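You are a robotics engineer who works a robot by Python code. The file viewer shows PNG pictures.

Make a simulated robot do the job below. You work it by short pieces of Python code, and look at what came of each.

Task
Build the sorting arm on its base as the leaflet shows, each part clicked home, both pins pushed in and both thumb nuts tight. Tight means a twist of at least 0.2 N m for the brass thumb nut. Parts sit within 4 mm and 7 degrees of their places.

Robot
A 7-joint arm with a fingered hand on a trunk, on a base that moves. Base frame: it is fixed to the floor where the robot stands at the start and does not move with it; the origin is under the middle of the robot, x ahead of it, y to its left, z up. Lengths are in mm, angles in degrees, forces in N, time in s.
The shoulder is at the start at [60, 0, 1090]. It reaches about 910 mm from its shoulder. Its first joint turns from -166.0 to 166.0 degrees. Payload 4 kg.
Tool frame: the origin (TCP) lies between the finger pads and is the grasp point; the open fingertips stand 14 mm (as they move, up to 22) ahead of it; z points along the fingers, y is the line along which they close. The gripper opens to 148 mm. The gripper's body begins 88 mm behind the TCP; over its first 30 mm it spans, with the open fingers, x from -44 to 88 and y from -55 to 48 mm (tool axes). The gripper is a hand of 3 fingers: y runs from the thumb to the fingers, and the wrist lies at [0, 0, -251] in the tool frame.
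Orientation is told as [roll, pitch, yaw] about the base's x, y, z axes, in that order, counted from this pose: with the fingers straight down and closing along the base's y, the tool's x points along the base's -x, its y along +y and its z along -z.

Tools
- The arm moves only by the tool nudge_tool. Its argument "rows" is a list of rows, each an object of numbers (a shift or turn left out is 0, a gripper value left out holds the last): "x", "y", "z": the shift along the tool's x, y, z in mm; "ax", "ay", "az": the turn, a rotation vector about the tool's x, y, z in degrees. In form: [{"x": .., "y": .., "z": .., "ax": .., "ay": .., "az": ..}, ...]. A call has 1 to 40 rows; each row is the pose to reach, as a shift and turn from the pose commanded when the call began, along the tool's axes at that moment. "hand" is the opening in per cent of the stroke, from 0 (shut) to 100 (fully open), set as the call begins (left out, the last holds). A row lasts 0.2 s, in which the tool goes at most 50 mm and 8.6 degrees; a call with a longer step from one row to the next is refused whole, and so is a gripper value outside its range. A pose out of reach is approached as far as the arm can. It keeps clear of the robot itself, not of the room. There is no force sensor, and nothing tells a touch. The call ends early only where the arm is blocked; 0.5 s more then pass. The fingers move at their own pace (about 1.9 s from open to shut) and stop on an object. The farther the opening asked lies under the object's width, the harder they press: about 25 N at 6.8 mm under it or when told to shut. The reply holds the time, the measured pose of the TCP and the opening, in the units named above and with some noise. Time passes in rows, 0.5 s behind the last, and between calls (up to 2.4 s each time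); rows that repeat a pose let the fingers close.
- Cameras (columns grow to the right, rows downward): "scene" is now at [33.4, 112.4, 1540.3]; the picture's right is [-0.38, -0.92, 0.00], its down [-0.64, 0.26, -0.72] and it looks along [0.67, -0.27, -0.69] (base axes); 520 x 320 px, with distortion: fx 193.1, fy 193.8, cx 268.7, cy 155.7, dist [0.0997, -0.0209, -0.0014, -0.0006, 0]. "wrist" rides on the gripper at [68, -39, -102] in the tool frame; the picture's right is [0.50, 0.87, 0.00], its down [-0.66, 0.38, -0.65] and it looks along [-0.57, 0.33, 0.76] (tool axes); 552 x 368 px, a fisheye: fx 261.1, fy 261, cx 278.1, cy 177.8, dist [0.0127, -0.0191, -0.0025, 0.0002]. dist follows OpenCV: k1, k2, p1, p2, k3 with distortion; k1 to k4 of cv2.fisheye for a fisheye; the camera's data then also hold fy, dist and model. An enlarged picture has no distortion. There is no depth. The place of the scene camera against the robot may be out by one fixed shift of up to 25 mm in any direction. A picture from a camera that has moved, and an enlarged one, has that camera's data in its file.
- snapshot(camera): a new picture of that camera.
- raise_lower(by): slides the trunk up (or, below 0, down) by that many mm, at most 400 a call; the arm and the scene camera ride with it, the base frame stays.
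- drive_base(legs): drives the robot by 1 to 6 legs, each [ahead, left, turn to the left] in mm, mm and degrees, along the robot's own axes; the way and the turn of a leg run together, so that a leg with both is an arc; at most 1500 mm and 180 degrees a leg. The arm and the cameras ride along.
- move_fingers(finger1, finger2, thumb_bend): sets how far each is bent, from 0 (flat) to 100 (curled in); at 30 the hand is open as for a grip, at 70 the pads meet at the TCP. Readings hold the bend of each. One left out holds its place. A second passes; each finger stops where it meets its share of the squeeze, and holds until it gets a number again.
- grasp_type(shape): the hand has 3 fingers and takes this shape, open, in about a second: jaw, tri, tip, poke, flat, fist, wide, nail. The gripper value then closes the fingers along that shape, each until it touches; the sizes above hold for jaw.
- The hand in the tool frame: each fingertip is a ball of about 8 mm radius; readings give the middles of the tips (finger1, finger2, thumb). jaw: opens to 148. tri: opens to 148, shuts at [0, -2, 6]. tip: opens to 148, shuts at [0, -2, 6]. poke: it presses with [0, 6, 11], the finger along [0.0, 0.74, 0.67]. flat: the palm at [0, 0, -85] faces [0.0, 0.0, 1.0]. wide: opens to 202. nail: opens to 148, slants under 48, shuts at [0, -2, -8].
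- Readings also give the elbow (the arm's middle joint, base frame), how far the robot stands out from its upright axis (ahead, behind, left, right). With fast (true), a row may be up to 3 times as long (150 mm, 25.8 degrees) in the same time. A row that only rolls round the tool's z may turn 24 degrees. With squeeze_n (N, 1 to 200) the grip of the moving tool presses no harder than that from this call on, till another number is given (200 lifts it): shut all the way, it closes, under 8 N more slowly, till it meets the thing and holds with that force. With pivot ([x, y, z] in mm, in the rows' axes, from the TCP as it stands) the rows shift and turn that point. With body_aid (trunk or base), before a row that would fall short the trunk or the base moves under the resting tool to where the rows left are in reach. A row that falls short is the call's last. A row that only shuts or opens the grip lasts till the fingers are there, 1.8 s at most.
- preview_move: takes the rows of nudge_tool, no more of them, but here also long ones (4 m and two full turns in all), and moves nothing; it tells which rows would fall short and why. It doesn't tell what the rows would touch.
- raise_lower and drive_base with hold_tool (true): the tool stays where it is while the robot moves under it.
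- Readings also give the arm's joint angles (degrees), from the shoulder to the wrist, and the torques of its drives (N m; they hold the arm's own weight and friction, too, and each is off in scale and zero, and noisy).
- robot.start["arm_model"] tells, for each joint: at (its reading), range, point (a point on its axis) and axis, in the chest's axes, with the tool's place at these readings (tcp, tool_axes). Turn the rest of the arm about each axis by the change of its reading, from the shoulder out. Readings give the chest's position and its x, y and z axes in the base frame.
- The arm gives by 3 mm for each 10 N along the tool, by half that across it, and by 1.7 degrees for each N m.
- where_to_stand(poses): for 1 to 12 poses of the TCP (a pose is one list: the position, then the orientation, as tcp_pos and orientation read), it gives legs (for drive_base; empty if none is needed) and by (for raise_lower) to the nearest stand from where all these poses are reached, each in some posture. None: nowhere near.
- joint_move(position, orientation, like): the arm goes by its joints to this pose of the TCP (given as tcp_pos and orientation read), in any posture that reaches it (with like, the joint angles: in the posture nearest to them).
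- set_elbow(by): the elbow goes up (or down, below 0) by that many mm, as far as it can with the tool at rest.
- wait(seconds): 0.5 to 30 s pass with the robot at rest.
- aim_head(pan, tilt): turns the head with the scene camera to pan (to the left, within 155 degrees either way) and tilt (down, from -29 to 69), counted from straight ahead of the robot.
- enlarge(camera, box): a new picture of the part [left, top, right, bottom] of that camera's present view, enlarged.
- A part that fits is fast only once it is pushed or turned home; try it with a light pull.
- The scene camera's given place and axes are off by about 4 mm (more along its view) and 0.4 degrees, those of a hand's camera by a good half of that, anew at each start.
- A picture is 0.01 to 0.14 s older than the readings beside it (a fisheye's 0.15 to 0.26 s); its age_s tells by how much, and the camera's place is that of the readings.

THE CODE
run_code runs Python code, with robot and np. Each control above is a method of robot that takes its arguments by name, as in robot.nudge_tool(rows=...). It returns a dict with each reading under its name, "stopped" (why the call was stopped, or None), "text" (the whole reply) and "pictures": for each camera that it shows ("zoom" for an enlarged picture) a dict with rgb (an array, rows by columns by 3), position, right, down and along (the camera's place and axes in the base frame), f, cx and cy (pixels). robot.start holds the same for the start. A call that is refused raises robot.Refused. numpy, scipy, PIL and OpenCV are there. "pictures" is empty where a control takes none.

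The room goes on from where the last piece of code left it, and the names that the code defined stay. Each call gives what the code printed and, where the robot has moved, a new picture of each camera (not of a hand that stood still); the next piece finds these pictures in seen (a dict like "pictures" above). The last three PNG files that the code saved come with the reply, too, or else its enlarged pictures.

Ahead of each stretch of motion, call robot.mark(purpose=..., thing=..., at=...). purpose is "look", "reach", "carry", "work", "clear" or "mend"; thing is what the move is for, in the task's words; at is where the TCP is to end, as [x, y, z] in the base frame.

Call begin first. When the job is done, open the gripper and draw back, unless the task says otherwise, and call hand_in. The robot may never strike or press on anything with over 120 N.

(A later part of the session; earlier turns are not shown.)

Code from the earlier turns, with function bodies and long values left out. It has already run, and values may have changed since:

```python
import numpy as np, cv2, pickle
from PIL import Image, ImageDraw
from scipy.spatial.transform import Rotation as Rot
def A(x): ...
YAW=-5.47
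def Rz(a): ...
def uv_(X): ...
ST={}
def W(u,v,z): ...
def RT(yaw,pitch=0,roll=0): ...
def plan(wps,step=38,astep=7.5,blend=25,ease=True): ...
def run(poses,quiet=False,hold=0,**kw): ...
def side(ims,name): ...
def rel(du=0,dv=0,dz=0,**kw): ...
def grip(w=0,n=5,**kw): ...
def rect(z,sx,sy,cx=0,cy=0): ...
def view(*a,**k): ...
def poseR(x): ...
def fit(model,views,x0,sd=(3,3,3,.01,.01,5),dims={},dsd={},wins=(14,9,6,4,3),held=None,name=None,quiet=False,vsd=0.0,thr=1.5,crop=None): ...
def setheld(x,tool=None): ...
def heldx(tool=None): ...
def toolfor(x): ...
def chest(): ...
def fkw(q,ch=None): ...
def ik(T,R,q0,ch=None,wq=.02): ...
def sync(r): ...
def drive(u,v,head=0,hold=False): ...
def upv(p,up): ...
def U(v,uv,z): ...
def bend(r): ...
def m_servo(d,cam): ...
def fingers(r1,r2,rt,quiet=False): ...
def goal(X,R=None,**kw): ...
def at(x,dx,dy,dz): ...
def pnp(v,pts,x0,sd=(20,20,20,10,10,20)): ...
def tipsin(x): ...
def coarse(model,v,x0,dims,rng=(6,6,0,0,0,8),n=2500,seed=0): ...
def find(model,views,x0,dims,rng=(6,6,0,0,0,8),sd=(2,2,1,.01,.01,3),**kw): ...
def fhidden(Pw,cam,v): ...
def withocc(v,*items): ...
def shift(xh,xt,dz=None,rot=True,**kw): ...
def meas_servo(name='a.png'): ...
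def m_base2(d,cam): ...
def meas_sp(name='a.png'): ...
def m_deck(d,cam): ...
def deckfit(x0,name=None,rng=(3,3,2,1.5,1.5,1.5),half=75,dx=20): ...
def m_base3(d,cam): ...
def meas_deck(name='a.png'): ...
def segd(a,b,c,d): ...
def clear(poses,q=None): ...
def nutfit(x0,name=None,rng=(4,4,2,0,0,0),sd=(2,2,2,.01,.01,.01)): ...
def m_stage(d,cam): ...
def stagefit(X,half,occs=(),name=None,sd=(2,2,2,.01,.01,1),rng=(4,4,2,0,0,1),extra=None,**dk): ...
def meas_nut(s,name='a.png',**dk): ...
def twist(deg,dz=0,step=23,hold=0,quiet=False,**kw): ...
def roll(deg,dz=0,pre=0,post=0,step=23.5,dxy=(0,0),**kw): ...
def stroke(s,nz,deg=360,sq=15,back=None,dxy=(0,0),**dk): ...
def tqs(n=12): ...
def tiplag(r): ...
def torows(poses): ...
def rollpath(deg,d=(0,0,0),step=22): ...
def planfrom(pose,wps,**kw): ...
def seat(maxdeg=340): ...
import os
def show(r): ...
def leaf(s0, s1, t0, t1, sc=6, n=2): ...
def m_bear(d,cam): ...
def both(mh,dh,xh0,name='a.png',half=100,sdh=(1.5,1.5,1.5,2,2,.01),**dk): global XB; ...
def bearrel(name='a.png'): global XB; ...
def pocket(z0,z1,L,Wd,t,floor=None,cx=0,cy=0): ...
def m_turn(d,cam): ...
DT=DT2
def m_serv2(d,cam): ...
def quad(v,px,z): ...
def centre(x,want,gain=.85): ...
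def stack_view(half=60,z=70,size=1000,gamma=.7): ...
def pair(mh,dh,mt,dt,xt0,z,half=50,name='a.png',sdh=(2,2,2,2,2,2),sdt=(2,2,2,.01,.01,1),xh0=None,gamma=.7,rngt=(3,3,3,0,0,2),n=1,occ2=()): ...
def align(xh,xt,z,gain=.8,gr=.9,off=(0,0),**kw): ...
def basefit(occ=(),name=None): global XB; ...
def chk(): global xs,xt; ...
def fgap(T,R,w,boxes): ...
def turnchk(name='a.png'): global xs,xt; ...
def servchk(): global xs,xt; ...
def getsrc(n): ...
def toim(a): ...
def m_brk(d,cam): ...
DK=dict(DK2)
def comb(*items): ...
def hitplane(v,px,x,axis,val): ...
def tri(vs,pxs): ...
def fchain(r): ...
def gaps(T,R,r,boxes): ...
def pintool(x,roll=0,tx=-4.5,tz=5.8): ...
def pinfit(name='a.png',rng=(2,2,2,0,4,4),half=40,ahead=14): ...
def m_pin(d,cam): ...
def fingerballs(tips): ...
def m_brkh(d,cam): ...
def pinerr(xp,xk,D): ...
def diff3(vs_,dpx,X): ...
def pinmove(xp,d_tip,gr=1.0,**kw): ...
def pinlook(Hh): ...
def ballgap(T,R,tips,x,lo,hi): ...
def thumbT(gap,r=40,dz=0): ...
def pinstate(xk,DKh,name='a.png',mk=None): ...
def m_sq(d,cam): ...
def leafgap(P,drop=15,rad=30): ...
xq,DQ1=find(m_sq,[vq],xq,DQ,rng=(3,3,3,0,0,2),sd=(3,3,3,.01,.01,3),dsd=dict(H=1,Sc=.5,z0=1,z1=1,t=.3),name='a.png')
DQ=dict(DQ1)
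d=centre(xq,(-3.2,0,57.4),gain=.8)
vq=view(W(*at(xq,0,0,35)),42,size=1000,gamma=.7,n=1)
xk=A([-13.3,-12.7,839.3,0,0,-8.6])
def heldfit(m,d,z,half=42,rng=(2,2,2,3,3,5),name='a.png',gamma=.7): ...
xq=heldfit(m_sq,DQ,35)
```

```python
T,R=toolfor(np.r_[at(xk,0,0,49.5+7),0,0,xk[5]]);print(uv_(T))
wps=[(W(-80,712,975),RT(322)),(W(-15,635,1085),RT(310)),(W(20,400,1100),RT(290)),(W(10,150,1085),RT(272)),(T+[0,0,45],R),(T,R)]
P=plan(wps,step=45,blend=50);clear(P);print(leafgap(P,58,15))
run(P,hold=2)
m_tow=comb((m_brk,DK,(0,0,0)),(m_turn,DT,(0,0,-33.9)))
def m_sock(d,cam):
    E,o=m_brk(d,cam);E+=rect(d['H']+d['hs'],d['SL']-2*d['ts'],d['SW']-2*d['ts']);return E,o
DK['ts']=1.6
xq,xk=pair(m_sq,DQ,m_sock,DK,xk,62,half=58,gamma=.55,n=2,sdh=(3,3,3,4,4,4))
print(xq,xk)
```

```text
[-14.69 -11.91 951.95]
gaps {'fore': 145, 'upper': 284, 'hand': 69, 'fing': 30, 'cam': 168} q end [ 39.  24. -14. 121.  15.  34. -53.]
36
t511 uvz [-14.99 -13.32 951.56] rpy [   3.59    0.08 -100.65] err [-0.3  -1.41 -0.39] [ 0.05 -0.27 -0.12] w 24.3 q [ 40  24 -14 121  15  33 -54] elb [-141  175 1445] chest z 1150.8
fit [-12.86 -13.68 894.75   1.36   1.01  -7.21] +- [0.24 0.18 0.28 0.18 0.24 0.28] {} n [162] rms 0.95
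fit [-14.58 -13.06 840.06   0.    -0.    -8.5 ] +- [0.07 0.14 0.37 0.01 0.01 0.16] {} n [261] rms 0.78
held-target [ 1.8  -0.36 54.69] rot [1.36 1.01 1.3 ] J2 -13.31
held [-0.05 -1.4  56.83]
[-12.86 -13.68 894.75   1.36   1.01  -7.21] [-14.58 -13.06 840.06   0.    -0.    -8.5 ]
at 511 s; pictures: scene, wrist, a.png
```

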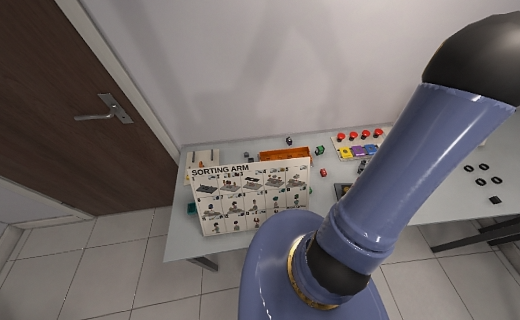

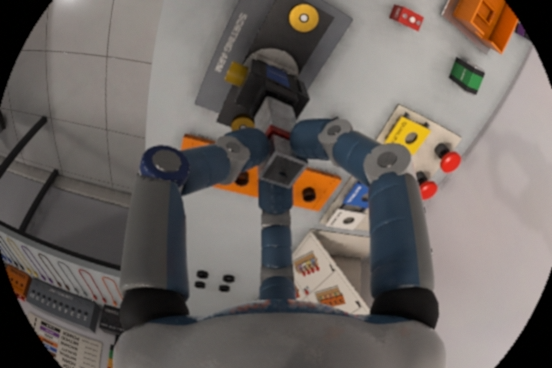

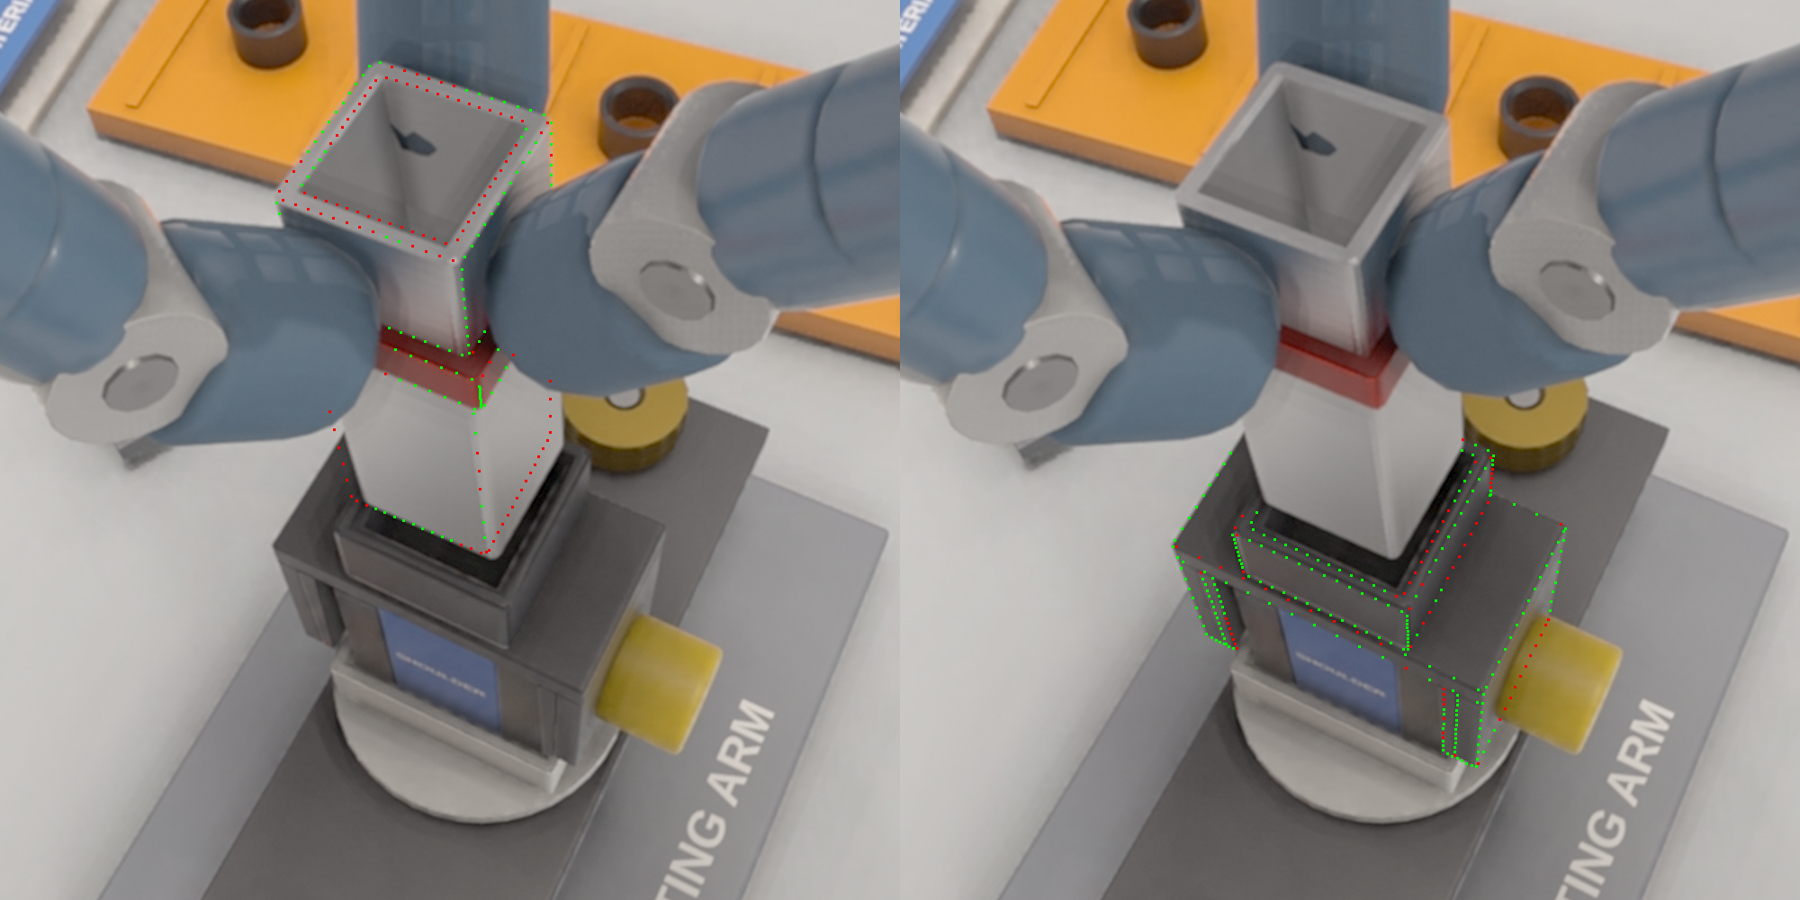

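```python
b=ST['b']
x0=xq.copy();x0[:3]+=Rz(xk[5])@A([-1.7,0,0]);x0[4]+=1.9
xq2,_=fit(m_sq,[b],x0,sd=(3,3,3,4,4,4),dims=DQ,name='a.png',wins=(9,6,4,3),crop=60)
print(Rz(-xk[5])@(xq2[:3]-xk[:3]),tipsin(xq2))
```

```text
fit [-14.83 -13.66 894.07   1.89   3.24  -8.6 ] +- [0.1  0.17 0.33 0.17 0.11 0.27] {} n [171] rms 0.94
[-0.15 -0.63 54.  ] [[  4.02  17.44  52.88]
 [  4.87 -14.31  53.07]
 [-17.36   2.17  52.11]]
at 511 s; pictures: a.png
```

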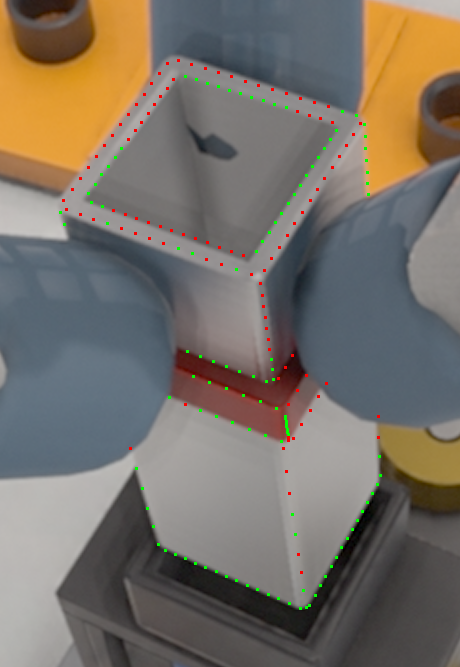

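```python
setheld(xq2)
align(xq2,xk,51.5,gain=.5,gr=.9,astep=2)
def pair2(mh,dh,mt,dt,xt0,z,half=55,gamma=.55,name='a.png',wins=(16,10,6,4,3),occ2=(),xh0=None,rngh=(2,2,2,2,2,2),rngt=(3,3,3,0,0,2),sdt=(2,2,2,.01,.01,1)):
    b=view(W(*at(xt0,0,0,z)),half,size=1000,gamma=gamma,n=2);xh0=heldx() if xh0 is None else xh0
    xh,_=find(mh,[withocc(b,(xt0,mt,dt),*occ2)],xh0,dh,rng=rngh,sd=(3,3,3,4,4,4),name='b.png',wins=wins)
    xt,_=find(mt,[withocc(b,(xh,mh,dh),*occ2)],xt0,dt,rng=rngt,sd=sdt,name='c.png')
    side([Image.open('b.png').resize((900,900)),Image.open('c.png').resize((900,900))],name);os.remove('b.png');os.remove('c.png')
    print('held-target',Rz(-xt[5])@(xh[:3]-xt[:3]),'rot',np.r_[xh[3:5]-xt[3:5],(xh[5]-xt[5]+90)%180-90],'J',ST['r']['joint torques']);setheld(xh);ST['b']=b;return xh,xt
xq,xk=pair2(m_sq,DQ,m_sock,DK,xk,62,half=56)
```

```text
held [-0.39 -3.38 57.39]
t512 uvz [-16.74 -10.43 948.48] rpy [   6.82   -0.92 -100.65] err [ 0.76 -0.51 -0.85] [ 0.17 -0.33 -0.22] w 24.3 q [ 42  23 -12 125  18  28 -58] elb [-154  178 1448] chest z 1150.8
fit [-13.44 -12.64 890.33   0.64   0.45  -9.28] +- [0.1  0.15 0.28 0.15 0.1  0.24] {} n [166] rms 0.75
fit [-14.85 -12.28 840.7    0.    -0.    -8.51] +- [0.09 0.16 0.37 0.01 0.01 0.15] {} n [257] rms 0.81
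held-target [ 1.45 -0.14 49.63] rot [ 0.64  0.46 -0.76] J [-0.24, -12.16, 0.05, -4.28, 0.02, 0.0, 0.06]
held [-0.63 -3.28 58.19]
at 512 s; pictures: scene, wrist, a.png
```

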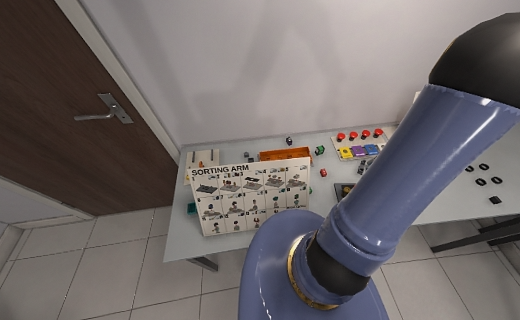

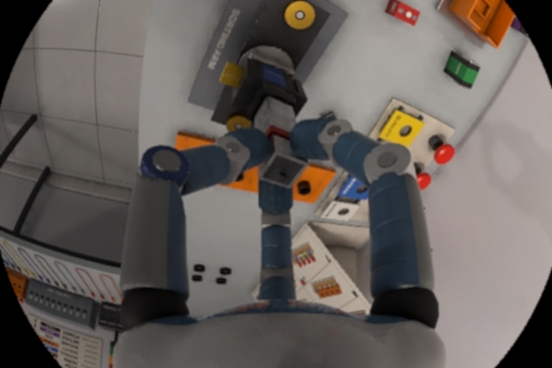

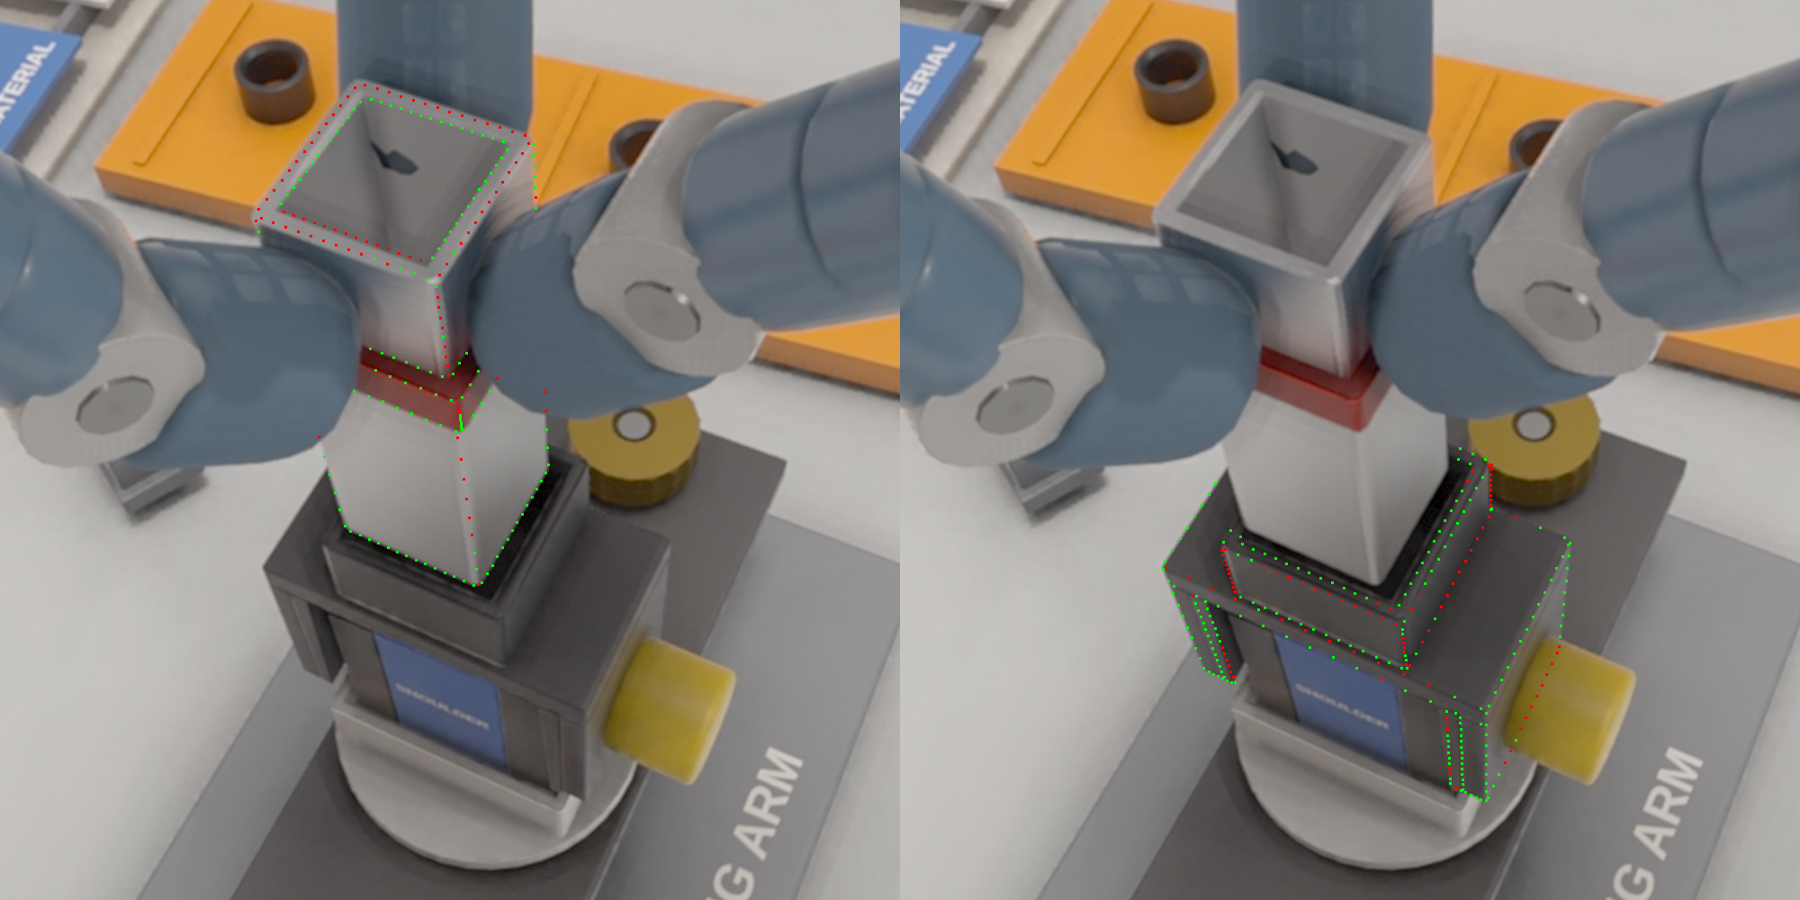

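```python
BX=Rz(YAW)@Rz(xk[5])
c=ST['cT'];R=Rot.from_euler('z',.6,degrees=True).as_matrix()@ST['cR']
run([(c+BX@A([-1.2,0,dz]),R) for dz in (0,-1.5,-3.5,-6,-9,-12)],hold=2)
xq,xk=pair2(m_sq,DQ,m_sock,DK,xk,55,half=56)
```

```text
t514 uvz [-17.64  -9.93 943.57] rpy [  7.13  -1.09 -99.72] err [ 1.04 -0.19  6.24] [-0.04 -0.62  0.12] w 25.8 q [ 43  23 -11 125  19  27 -60] elb [-153  171 1448] chest z 1151.9
fit [-13.85 -11.48 888.33   1.8   -0.33  -9.09] +- [0.22 0.36 0.26 0.29 0.2  0.25] {} n [150] rms 0.9
fit [-14.91 -11.53 841.13   0.    -0.    -8.46] +- [0.09 0.14 0.33 0.01 0.01 0.16] {} n [254] rms 0.81
held-target [ 1.04  0.21 47.2 ] rot [ 1.8  -0.33 -0.63] J [-0.96, -6.13, 1.38, 0.28, 0.12, 0.65, 0.01]
held [ 0.17 -2.9  55.31]
at 514 s; pictures: scene, wrist, a.png
```

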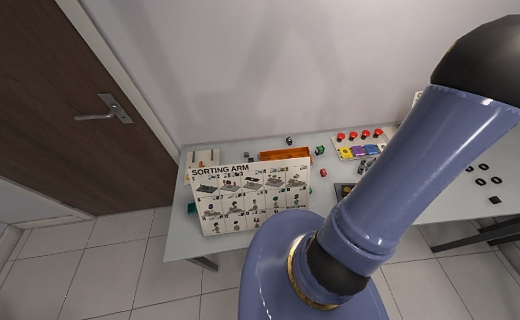

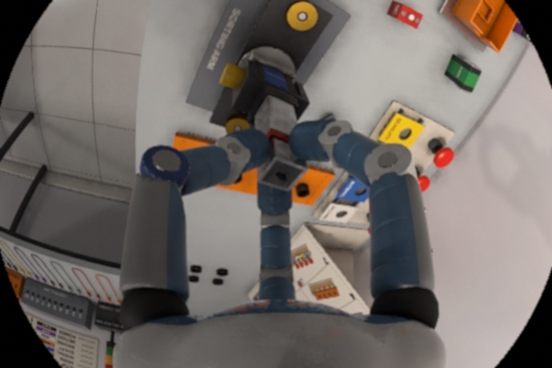

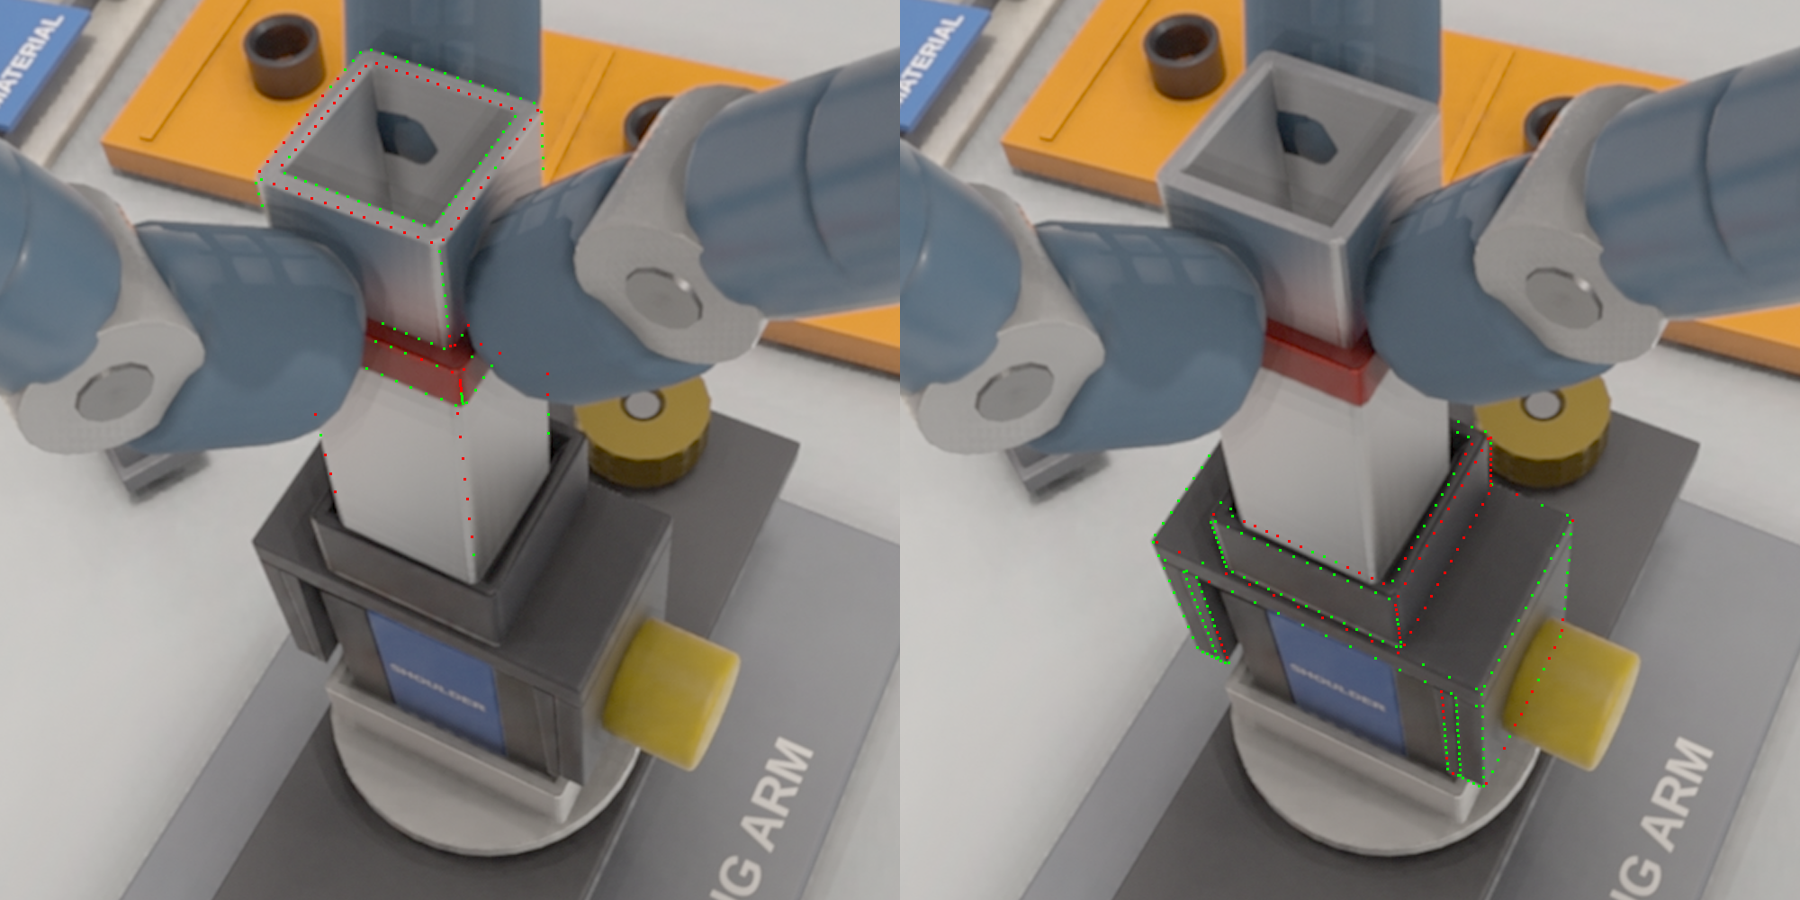

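```python
c=ST['cT'];R=ST['cR']
run([(c+BX@A([0,0,4.5]),R),(c+BX@A([-1.0,-.2,5.7]),R)],hold=2)
xq,xk=pair2(m_sq,DQ,m_sock,DK,xk,55,half=56,name='d.png')
vz=view(W(*at(xk,0,0,49)),22,size=900,gamma=.45,n=3,name='e.png')
side([Image.open('d.png').crop((0,0,900,900)),Image.open('e.png')],'a.png');os.remove('d.png');os.remove('e.png')
```

```text
t515 uvz [-18.42  -9.98 943.66] rpy [  6.86  -1.12 -99.8 ] err [ 1.29 -0.19  0.63] [-0.03 -0.34  0.03] w 25.5 q [ 43  23 -11 125  18  27 -59] elb [-153  172 1448] chest z 1151.8
fit [-14.38 -12.35 888.04   0.35  -0.36  -9.25] +- [0.21 0.35 0.27 0.29 0.2  0.25] {} n [144] rms 0.85
fit [-15.31 -12.54 840.58   0.    -0.    -8.61] +- [0.09 0.15 0.33 0.01 0.01 0.16] {} n [251] rms 0.8
held-target [ 0.9   0.33 47.46] rot [ 0.35 -0.36 -0.64] J [-0.79, -9.9, 0.44, -2.34, 0.05, 0.41, 0.04]
held [-0.56 -2.29 55.77]
at 515 s; pictures: scene, wrist, a.png
```

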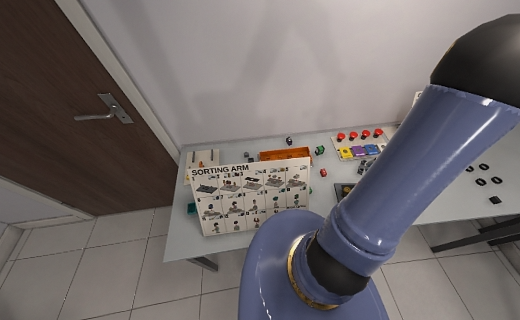

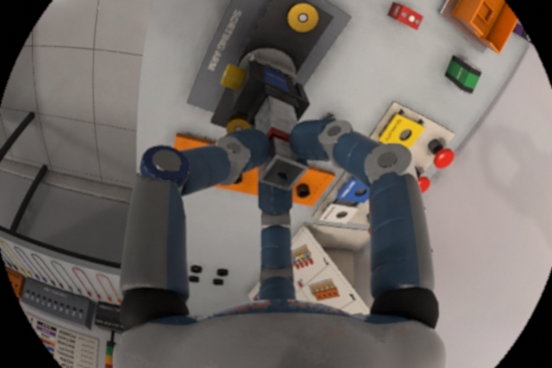

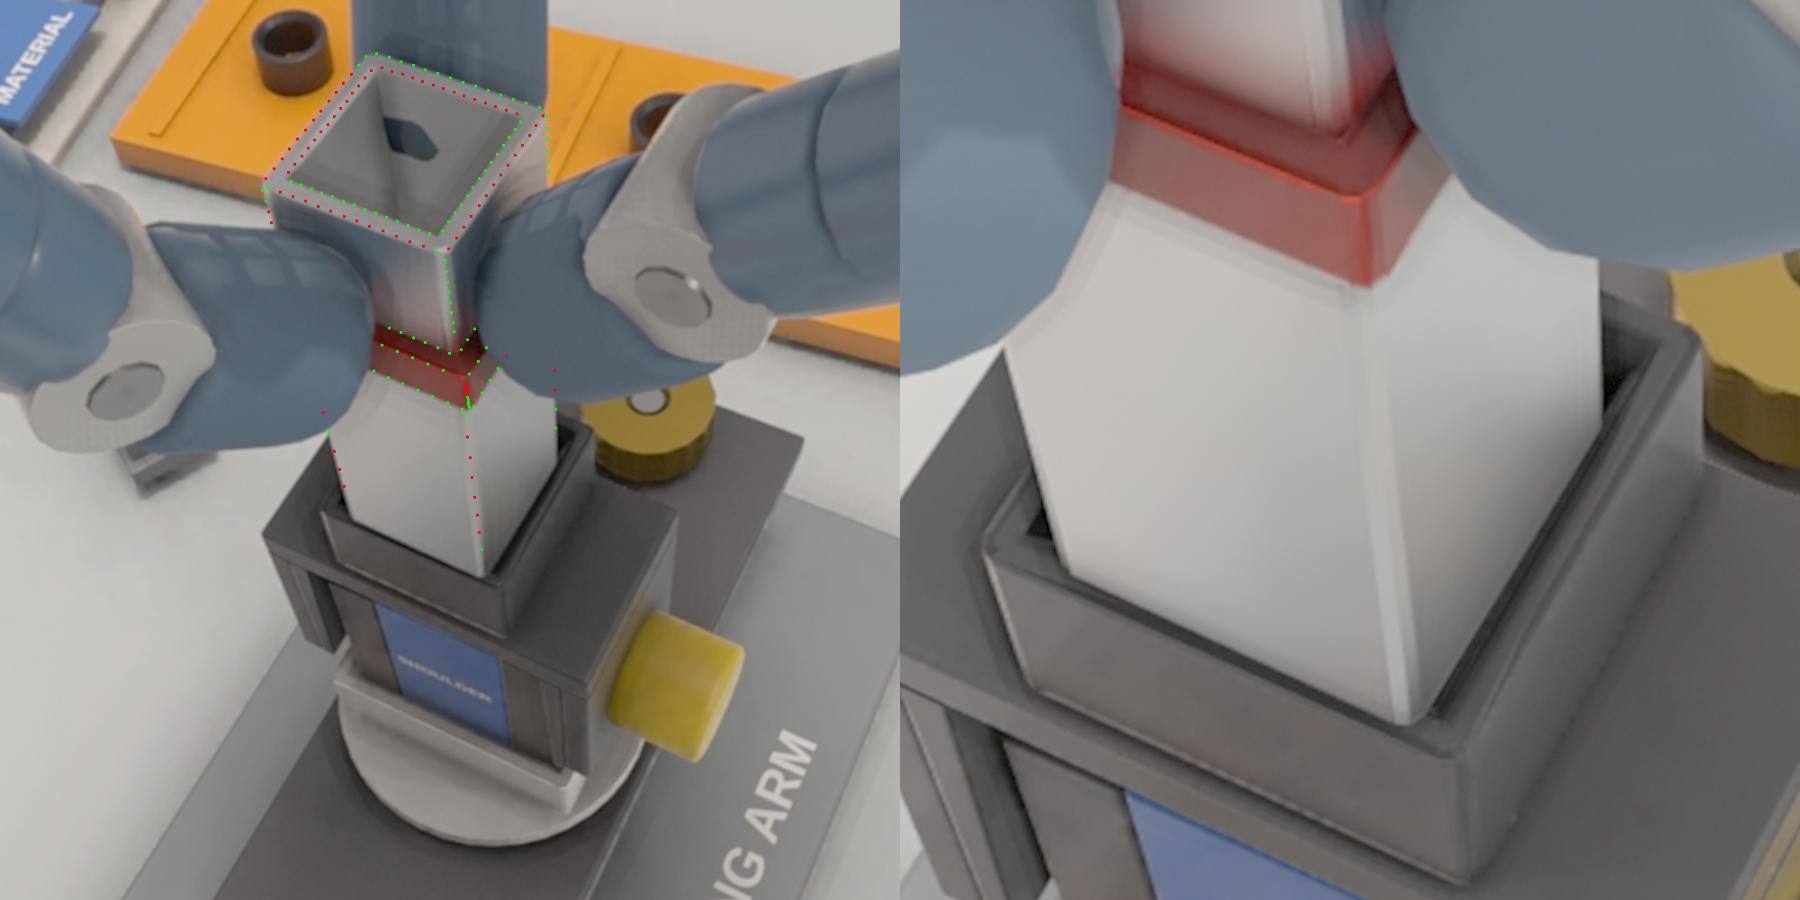

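```python
for zz in (49.5,48.5,47.5):
    print(zz,[hitplane(vz,p,xk,2,zz)[:2].round(2).tolist() for p in [(508,726),(170,573),(702,425)]])
print('outer',[hitplane(vz,p,xk,2,49.5)[:2].round(2).tolist() for p in [(562,762),(85,545),(797,333)]])
print('inner',[hitplane(vz,p,xk,2,49.5)[:2].round(2).tolist() for p in [(545,725),(125,535),(760,348)]])
```

```text
49.5 [[-10.83, 13.52], [7.96, 13.44], [-11.58, -5.42]]
48.5 [[-10.55, 13.12], [8.37, 13.04], [-11.3, -5.94]]
47.5 [[-10.27, 12.72], [8.78, 12.64], [-11.02, -6.47]]
outer [[-14.0, 14.06], [12.57, 13.93], [-13.43, -12.32]]
inner [[-12.38, 12.7], [11.08, 12.57], [-12.16, -10.72]]
at 515 s; pictures: none, as the robot has not moved
```

```python
b=ST['b']
xk,_=find(m_sock,[withocc(vz,(xq,m_sq,DQ))],xk,DK,rng=(1,1,0,0,0,1),sd=(2,2,.01,.01,.01,1))
print('outer',[hitplane(vz,p,xk,2,49.5)[:2].round(2).tolist() for p in [(562,762),(85,545),(797,333)]])
x0=np.r_[at(xk,-0.65,2.7,48.6),0,0,xk[5]]
xq2,DQ2=fit(m_sq,[b],x0,sd=(.5,.5,.2,4,4,4),dims=DQ,dsd=dict(S=1,H=3,Sc=1,z0=3,z1=3,t=.3),name='a.png',wins=(20,14,9,6,4,3),crop=60)
print(Rz(-xk[5])@(xq2[:3]-xk[:3]),tipsin(xq2))
```

```text
fit [-15.04 -12.66 840.58   0.    -0.    -8.46] +- [0.04 0.03 0.01 0.01 0.01 0.15] {} n [161] rms 0.86
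outer [[-14.25, 14.17], [12.32, 13.97], [-13.75, -12.21]]
fit [-15.55 -10.03 889.18   0.17  -0.51  -9.33] +- [0.11 0.16 0.19 0.34 0.19 0.23] {'S': 19.53, 'H': 61.02, 'Sc': 23.89, 'z0': 41.63, 'z1': 43.47, 't': 1.88} n [199] rms 0.81
[-0.89  2.52 48.6 ] [[  4.62  16.1   51.06]
 [  6.05 -17.14  50.24]
 [-14.67  -0.66  50.93]]
at 515 s; pictures: a.png
```

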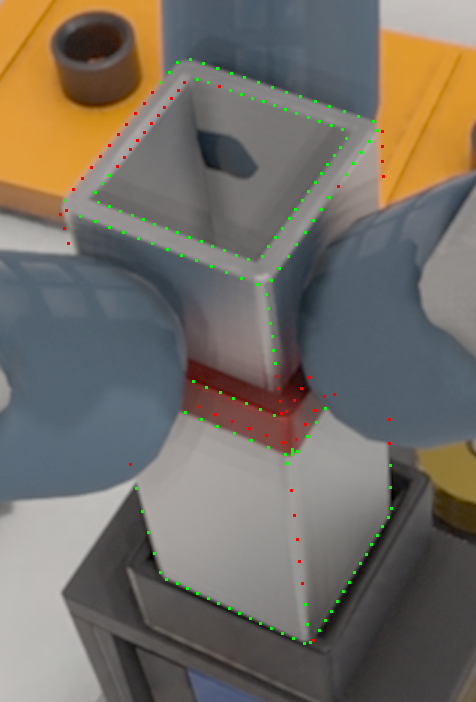

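```python
c=ST['cT'];R=Rot.from_euler('z',.6,degrees=True).as_matrix()@ST['cR']
run([(c+BX@A(d),R) for d in [(0,0,2),(.3,-1.8,2),(.3,-2.3,1),(.3,-2.3,-1),(.3,-2.3,-3.5)]],hold=2)
print(ST['r']['joint torques'])
vz=view(W(*at(xk,0,0,49)),22,size=900,gamma=.45,n=3,name='a.png')
```

```text
t516 uvz [-17.87 -11.94 940.85] rpy [  6.93  -1.14 -99.34] err [1.88 0.17 1.32] [-0.05 -0.41 -0.11] w 25.5 q [ 43  24 -11 125  19  27 -60] elb [-149  165 1447] chest z 1151.8
[-0.39, -12.74, -0.03, -3.59, 0.06, -0.03, 0.02]
at 516 s; pictures: scene, wrist, a.png
```

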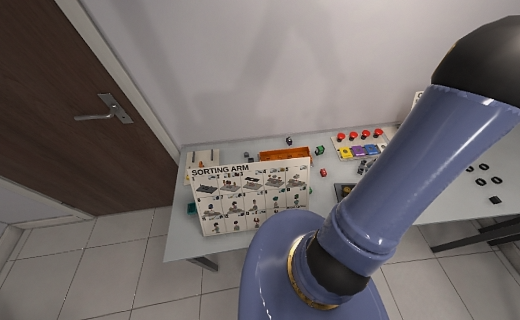

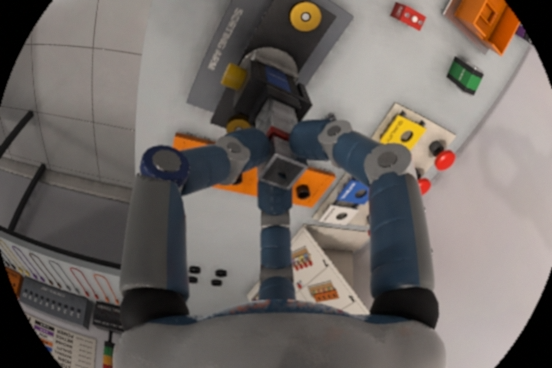

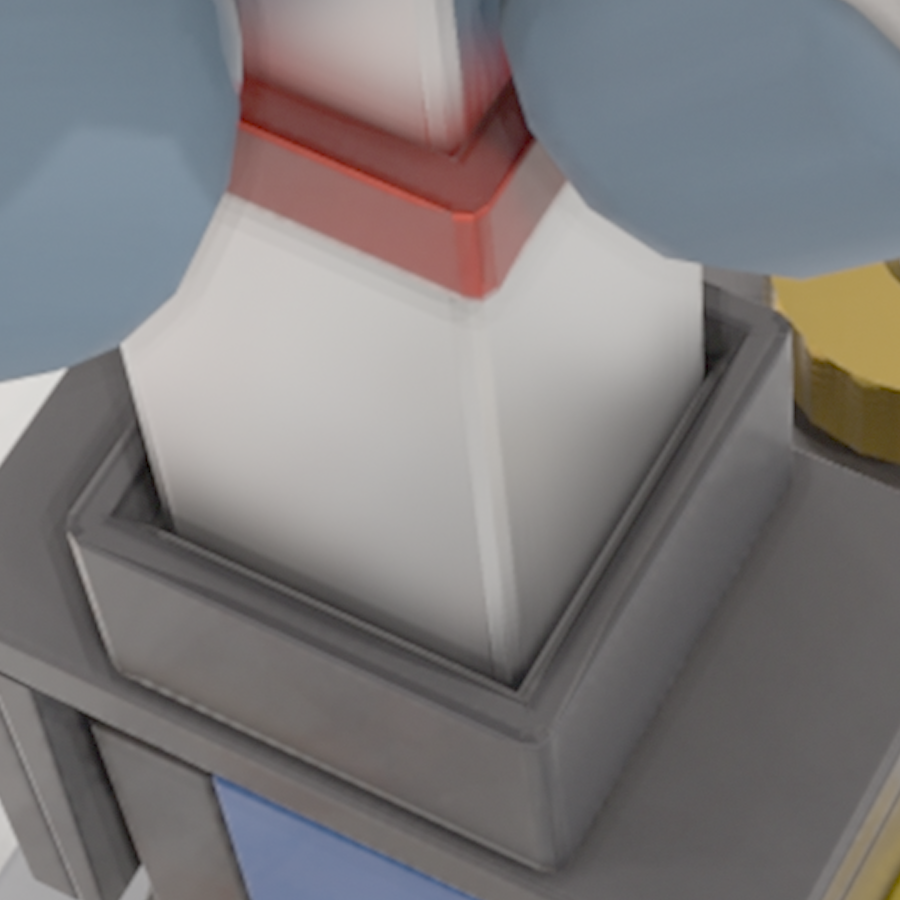

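```python
robot.mark(purpose='work',thing='grey tube',at=list(ST['T']-[0,0,10]))
c=ST['cT'];R=ST['cR']
run([(c+[0,0,-dz],R) for dz in (3,6,8.5,10.5,12.5,14.5)],hold=2,squeeze_n=12)
DQ=dict(S=19.6,H=61,Sc=23.9,z0=40.5,z1=45.8,t=1.85)
def stackfit(m,d,x0,base,mb,db,z,half=52,name='a.png',dsd={},gamma=.55):
    """fit the lower part, then the upper part's height on its axis"""
    b=view(W(*at(base,0,0,z)),half,size=1000,gamma=gamma,n=2)
    xb,_=find(mb,[withocc(b,(x0,m,d))],base,db,rng=(3,3,3,0,0,2),sd=(2,2,2,.01,.01,1),name='c.png')
    x0=np.r_[xb[:2],x0[2]+xb[2]-base[2],0,0,xb[5]+round((x0[5]-xb[5])/90)*90]
    x,dd=find(m,[withocc(b,(xb,mb,db))],x0,d,rng=(.3,.3,4,0,0,1),sd=(.4,.4,4,.7,.7,1),name='b.png',dsd=dsd)
    side([Image.open('b.png').resize((900,900)),Image.open('c.png').resize((900,900))],name);os.remove('b.png');os.remove('c.png')
    print('upper-lower',Rz(-xb[5])@(x[:3]-xb[:3]),'J',ST['r']['joint torques']);ST['b']=b;return x,xb,dd
xq,xk,_=stackfit(m_sq,DQ,np.r_[at(xk,0,0,36),0,0,xk[5]],xk,m_sock,DK,55)
```

```text
t518 uvz [-17.97 -12.49 929.27] rpy [  7.33  -1.27 -99.1 ] err [ 1.78 -0.38  4.24] [-0.24 -0.78  0.15] w 24.4 q [ 45  25 -10 125  20  25 -62] elb [-148  160 1443] chest z 1152.7
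fit [-14.89 -12.89 840.33   0.    -0.    -8.54] +- [0.1  0.16 0.36 0.01 0.01 0.14] {} n [234] rms 0.83
fit [-15.02 -13.22 874.91  -0.59  -0.22  -8.59] +- [0.25 0.32 0.25 0.21 0.21 0.26] {} n [149] rms 0.78
upper-lower [-0.08 -0.35 34.59] J [0.65, -6.22, -0.08, 0.19, -0.25, 0.26, -0.04]
at 518 s; pictures: scene, wrist, a.png
```

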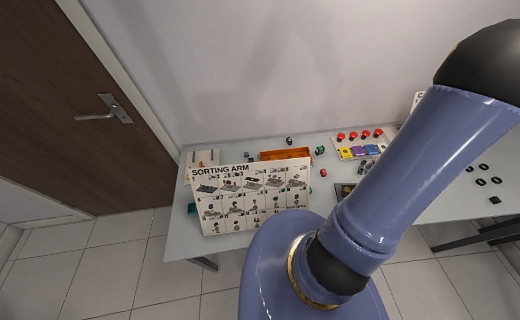

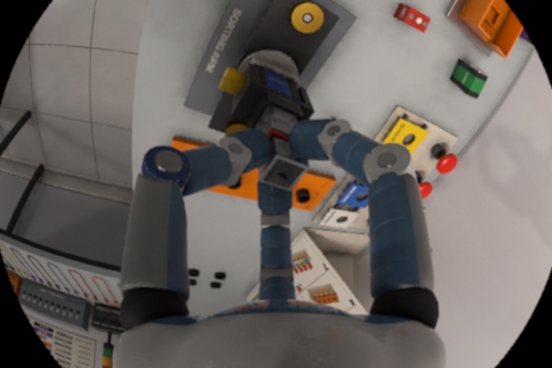

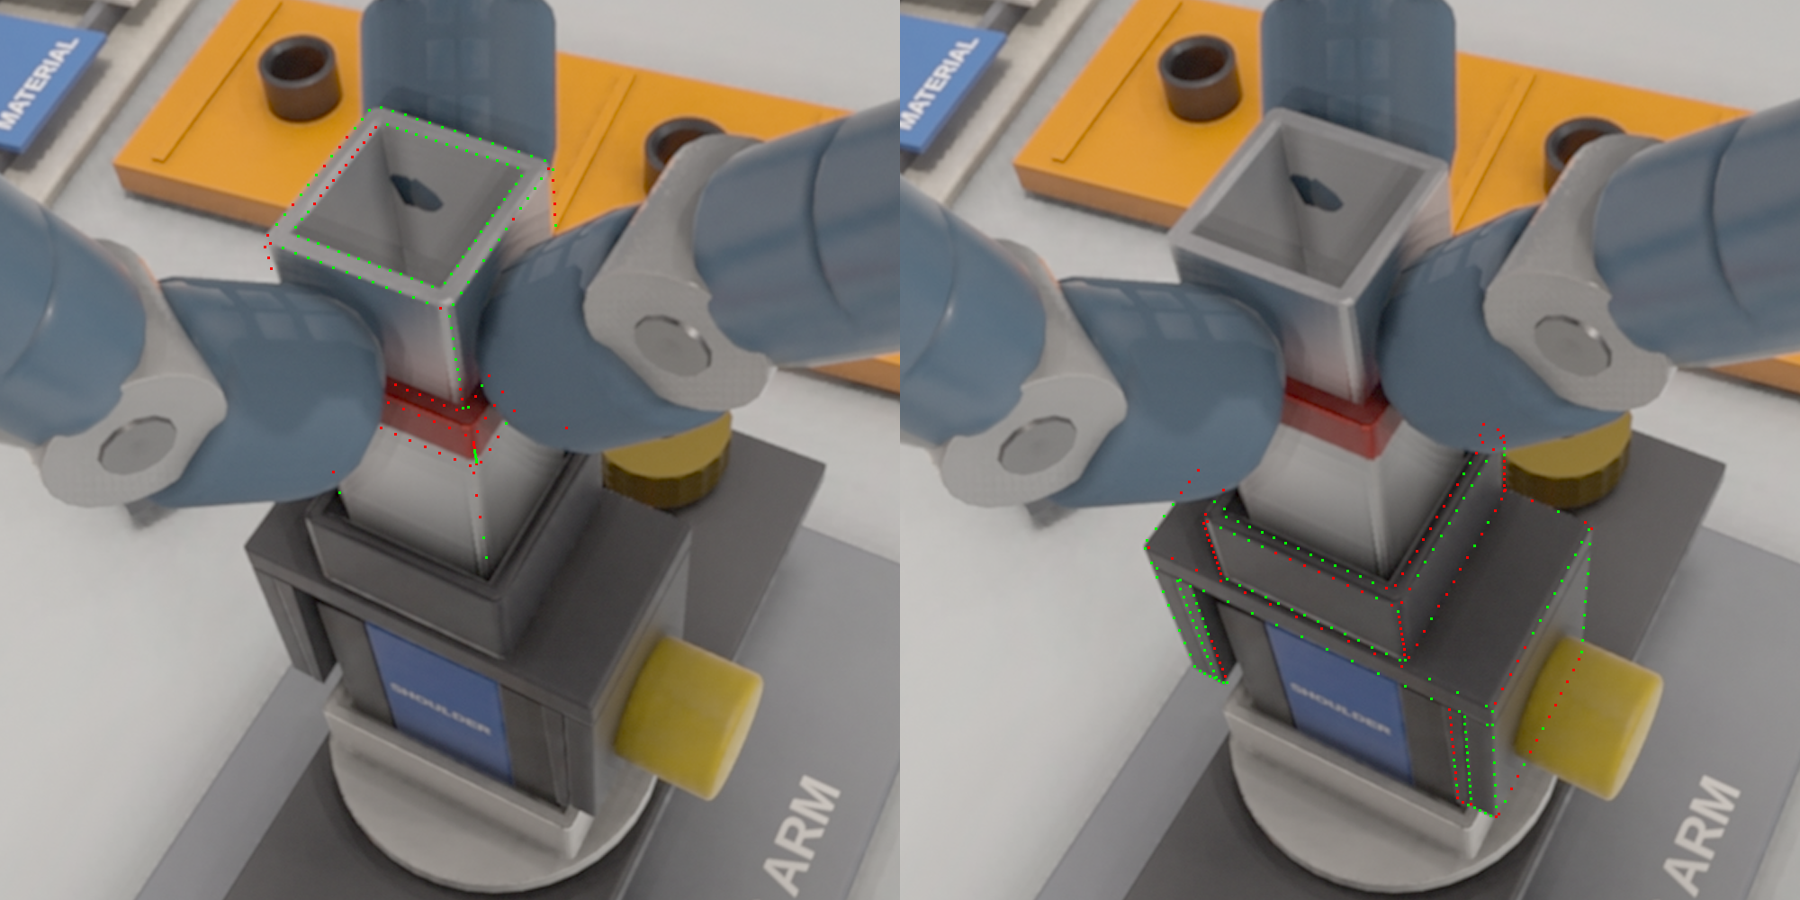

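```python
rel(0,0,7.6,step=3,hold=2)
xq1,xk,_=stackfit(m_sq,DQ,xq,xk,m_sock,DK,55)
```

```text
t519 uvz [-17.72 -12.29 930.62] rpy [  6.88  -1.15 -99.27] err [ 2.03 -0.18 -2.01] [-0.06 -0.36 -0.04] w 23.5 q [ 44  25 -10 125  19  26 -61] elb [-146  162 1442] chest z 1152.3
fit [-14.5  -12.77 840.64   0.    -0.    -8.7 ] +- [0.09 0.15 0.36 0.01 0.01 0.14] {} n [245] rms 0.83
fit [-14.73 -12.96 875.35  -0.62  -0.21  -8.74] +- [0.25 0.32 0.25 0.22 0.2  0.26] {} n [152] rms 0.72
upper-lower [-0.2  -0.23 34.71] J [-0.5, -12.82, -0.54, -4.14, -0.02, 0.09, 0.05]
at 519 s; pictures: scene, wrist, a.png
```

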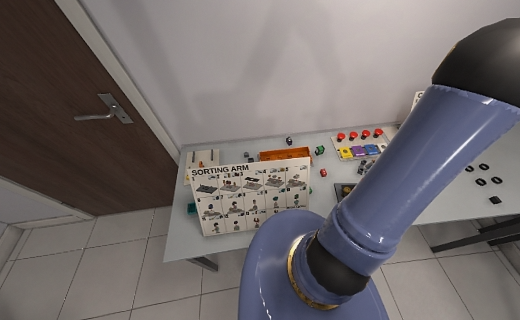

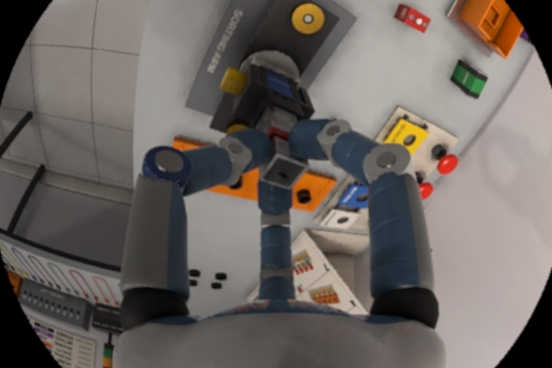

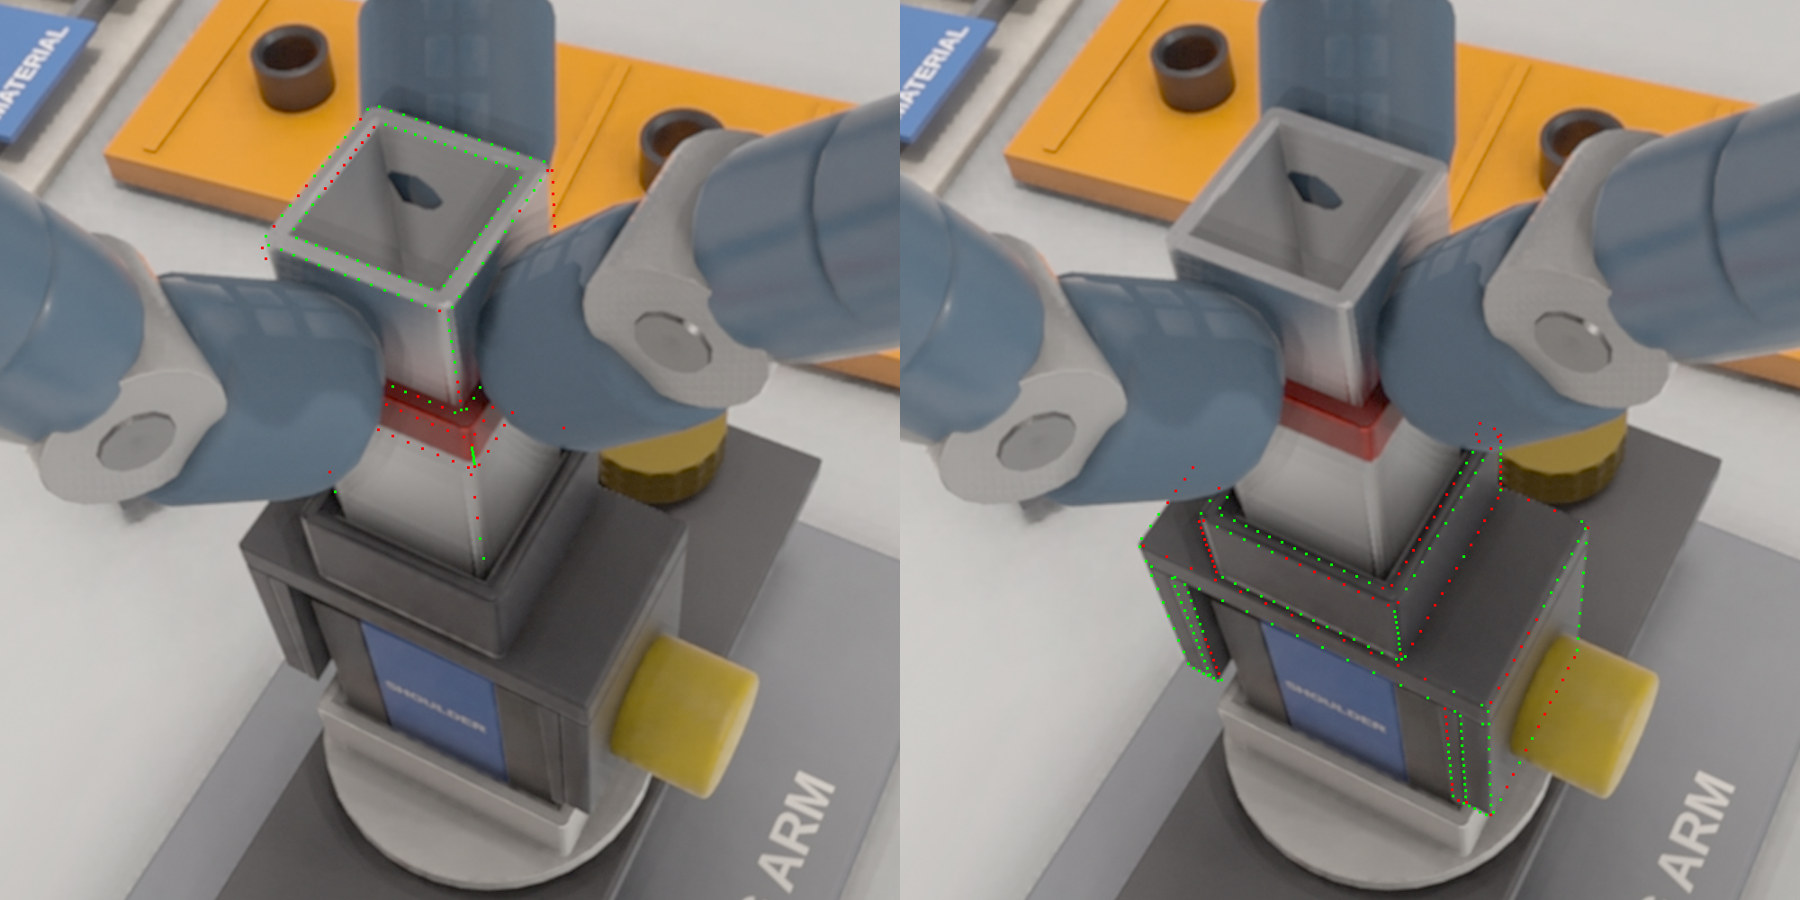

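```python
rel(0,0,1.8,step=3,hold=2)
xq1,xk,_=stackfit(m_sq,DQ,xq,xk,m_sock,DK,55)
Image.new('RGB',(8,8)).save('a.png')
```

```text
t520 uvz [-18.73 -12.52 931.25] rpy [  6.87  -1.11 -99.29] err [ 1.02 -0.41 -3.18] [-0.01 -0.36 -0.06] w 23.0 q [ 44  25 -10 125  19  26 -61] elb [-150  165 1442] chest z 1152.3
fit [-15.84 -12.84 840.23   0.    -0.    -8.6 ] +- [0.09 0.15 0.36 0.01 0.01 0.13] {} n [252] rms 0.84
fit [-16.05 -13.04 875.03  -0.62  -0.11  -8.63] +- [0.25 0.32 0.25 0.21 0.21 0.26] {} n [146] rms 0.68
upper-lower [-0.18 -0.23 34.8 ] J [0.07, -14.9, -0.18, -5.18, 0.08, -0.22, 0.02]
at 520 s; pictures: scene, wrist, a.png
```

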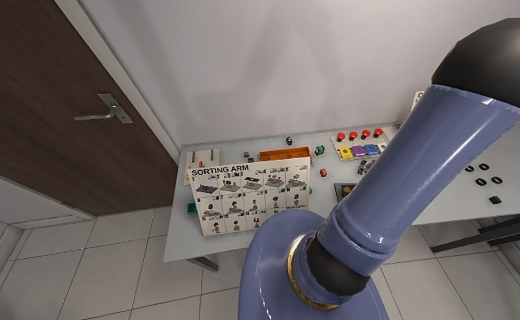

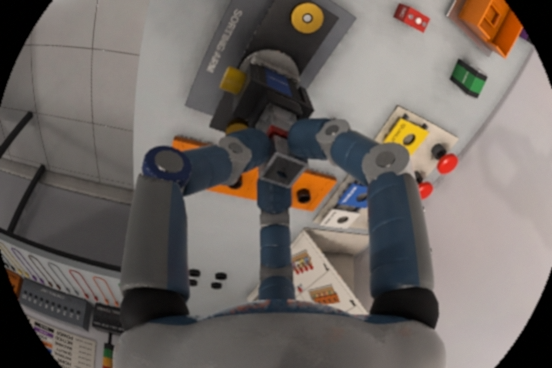

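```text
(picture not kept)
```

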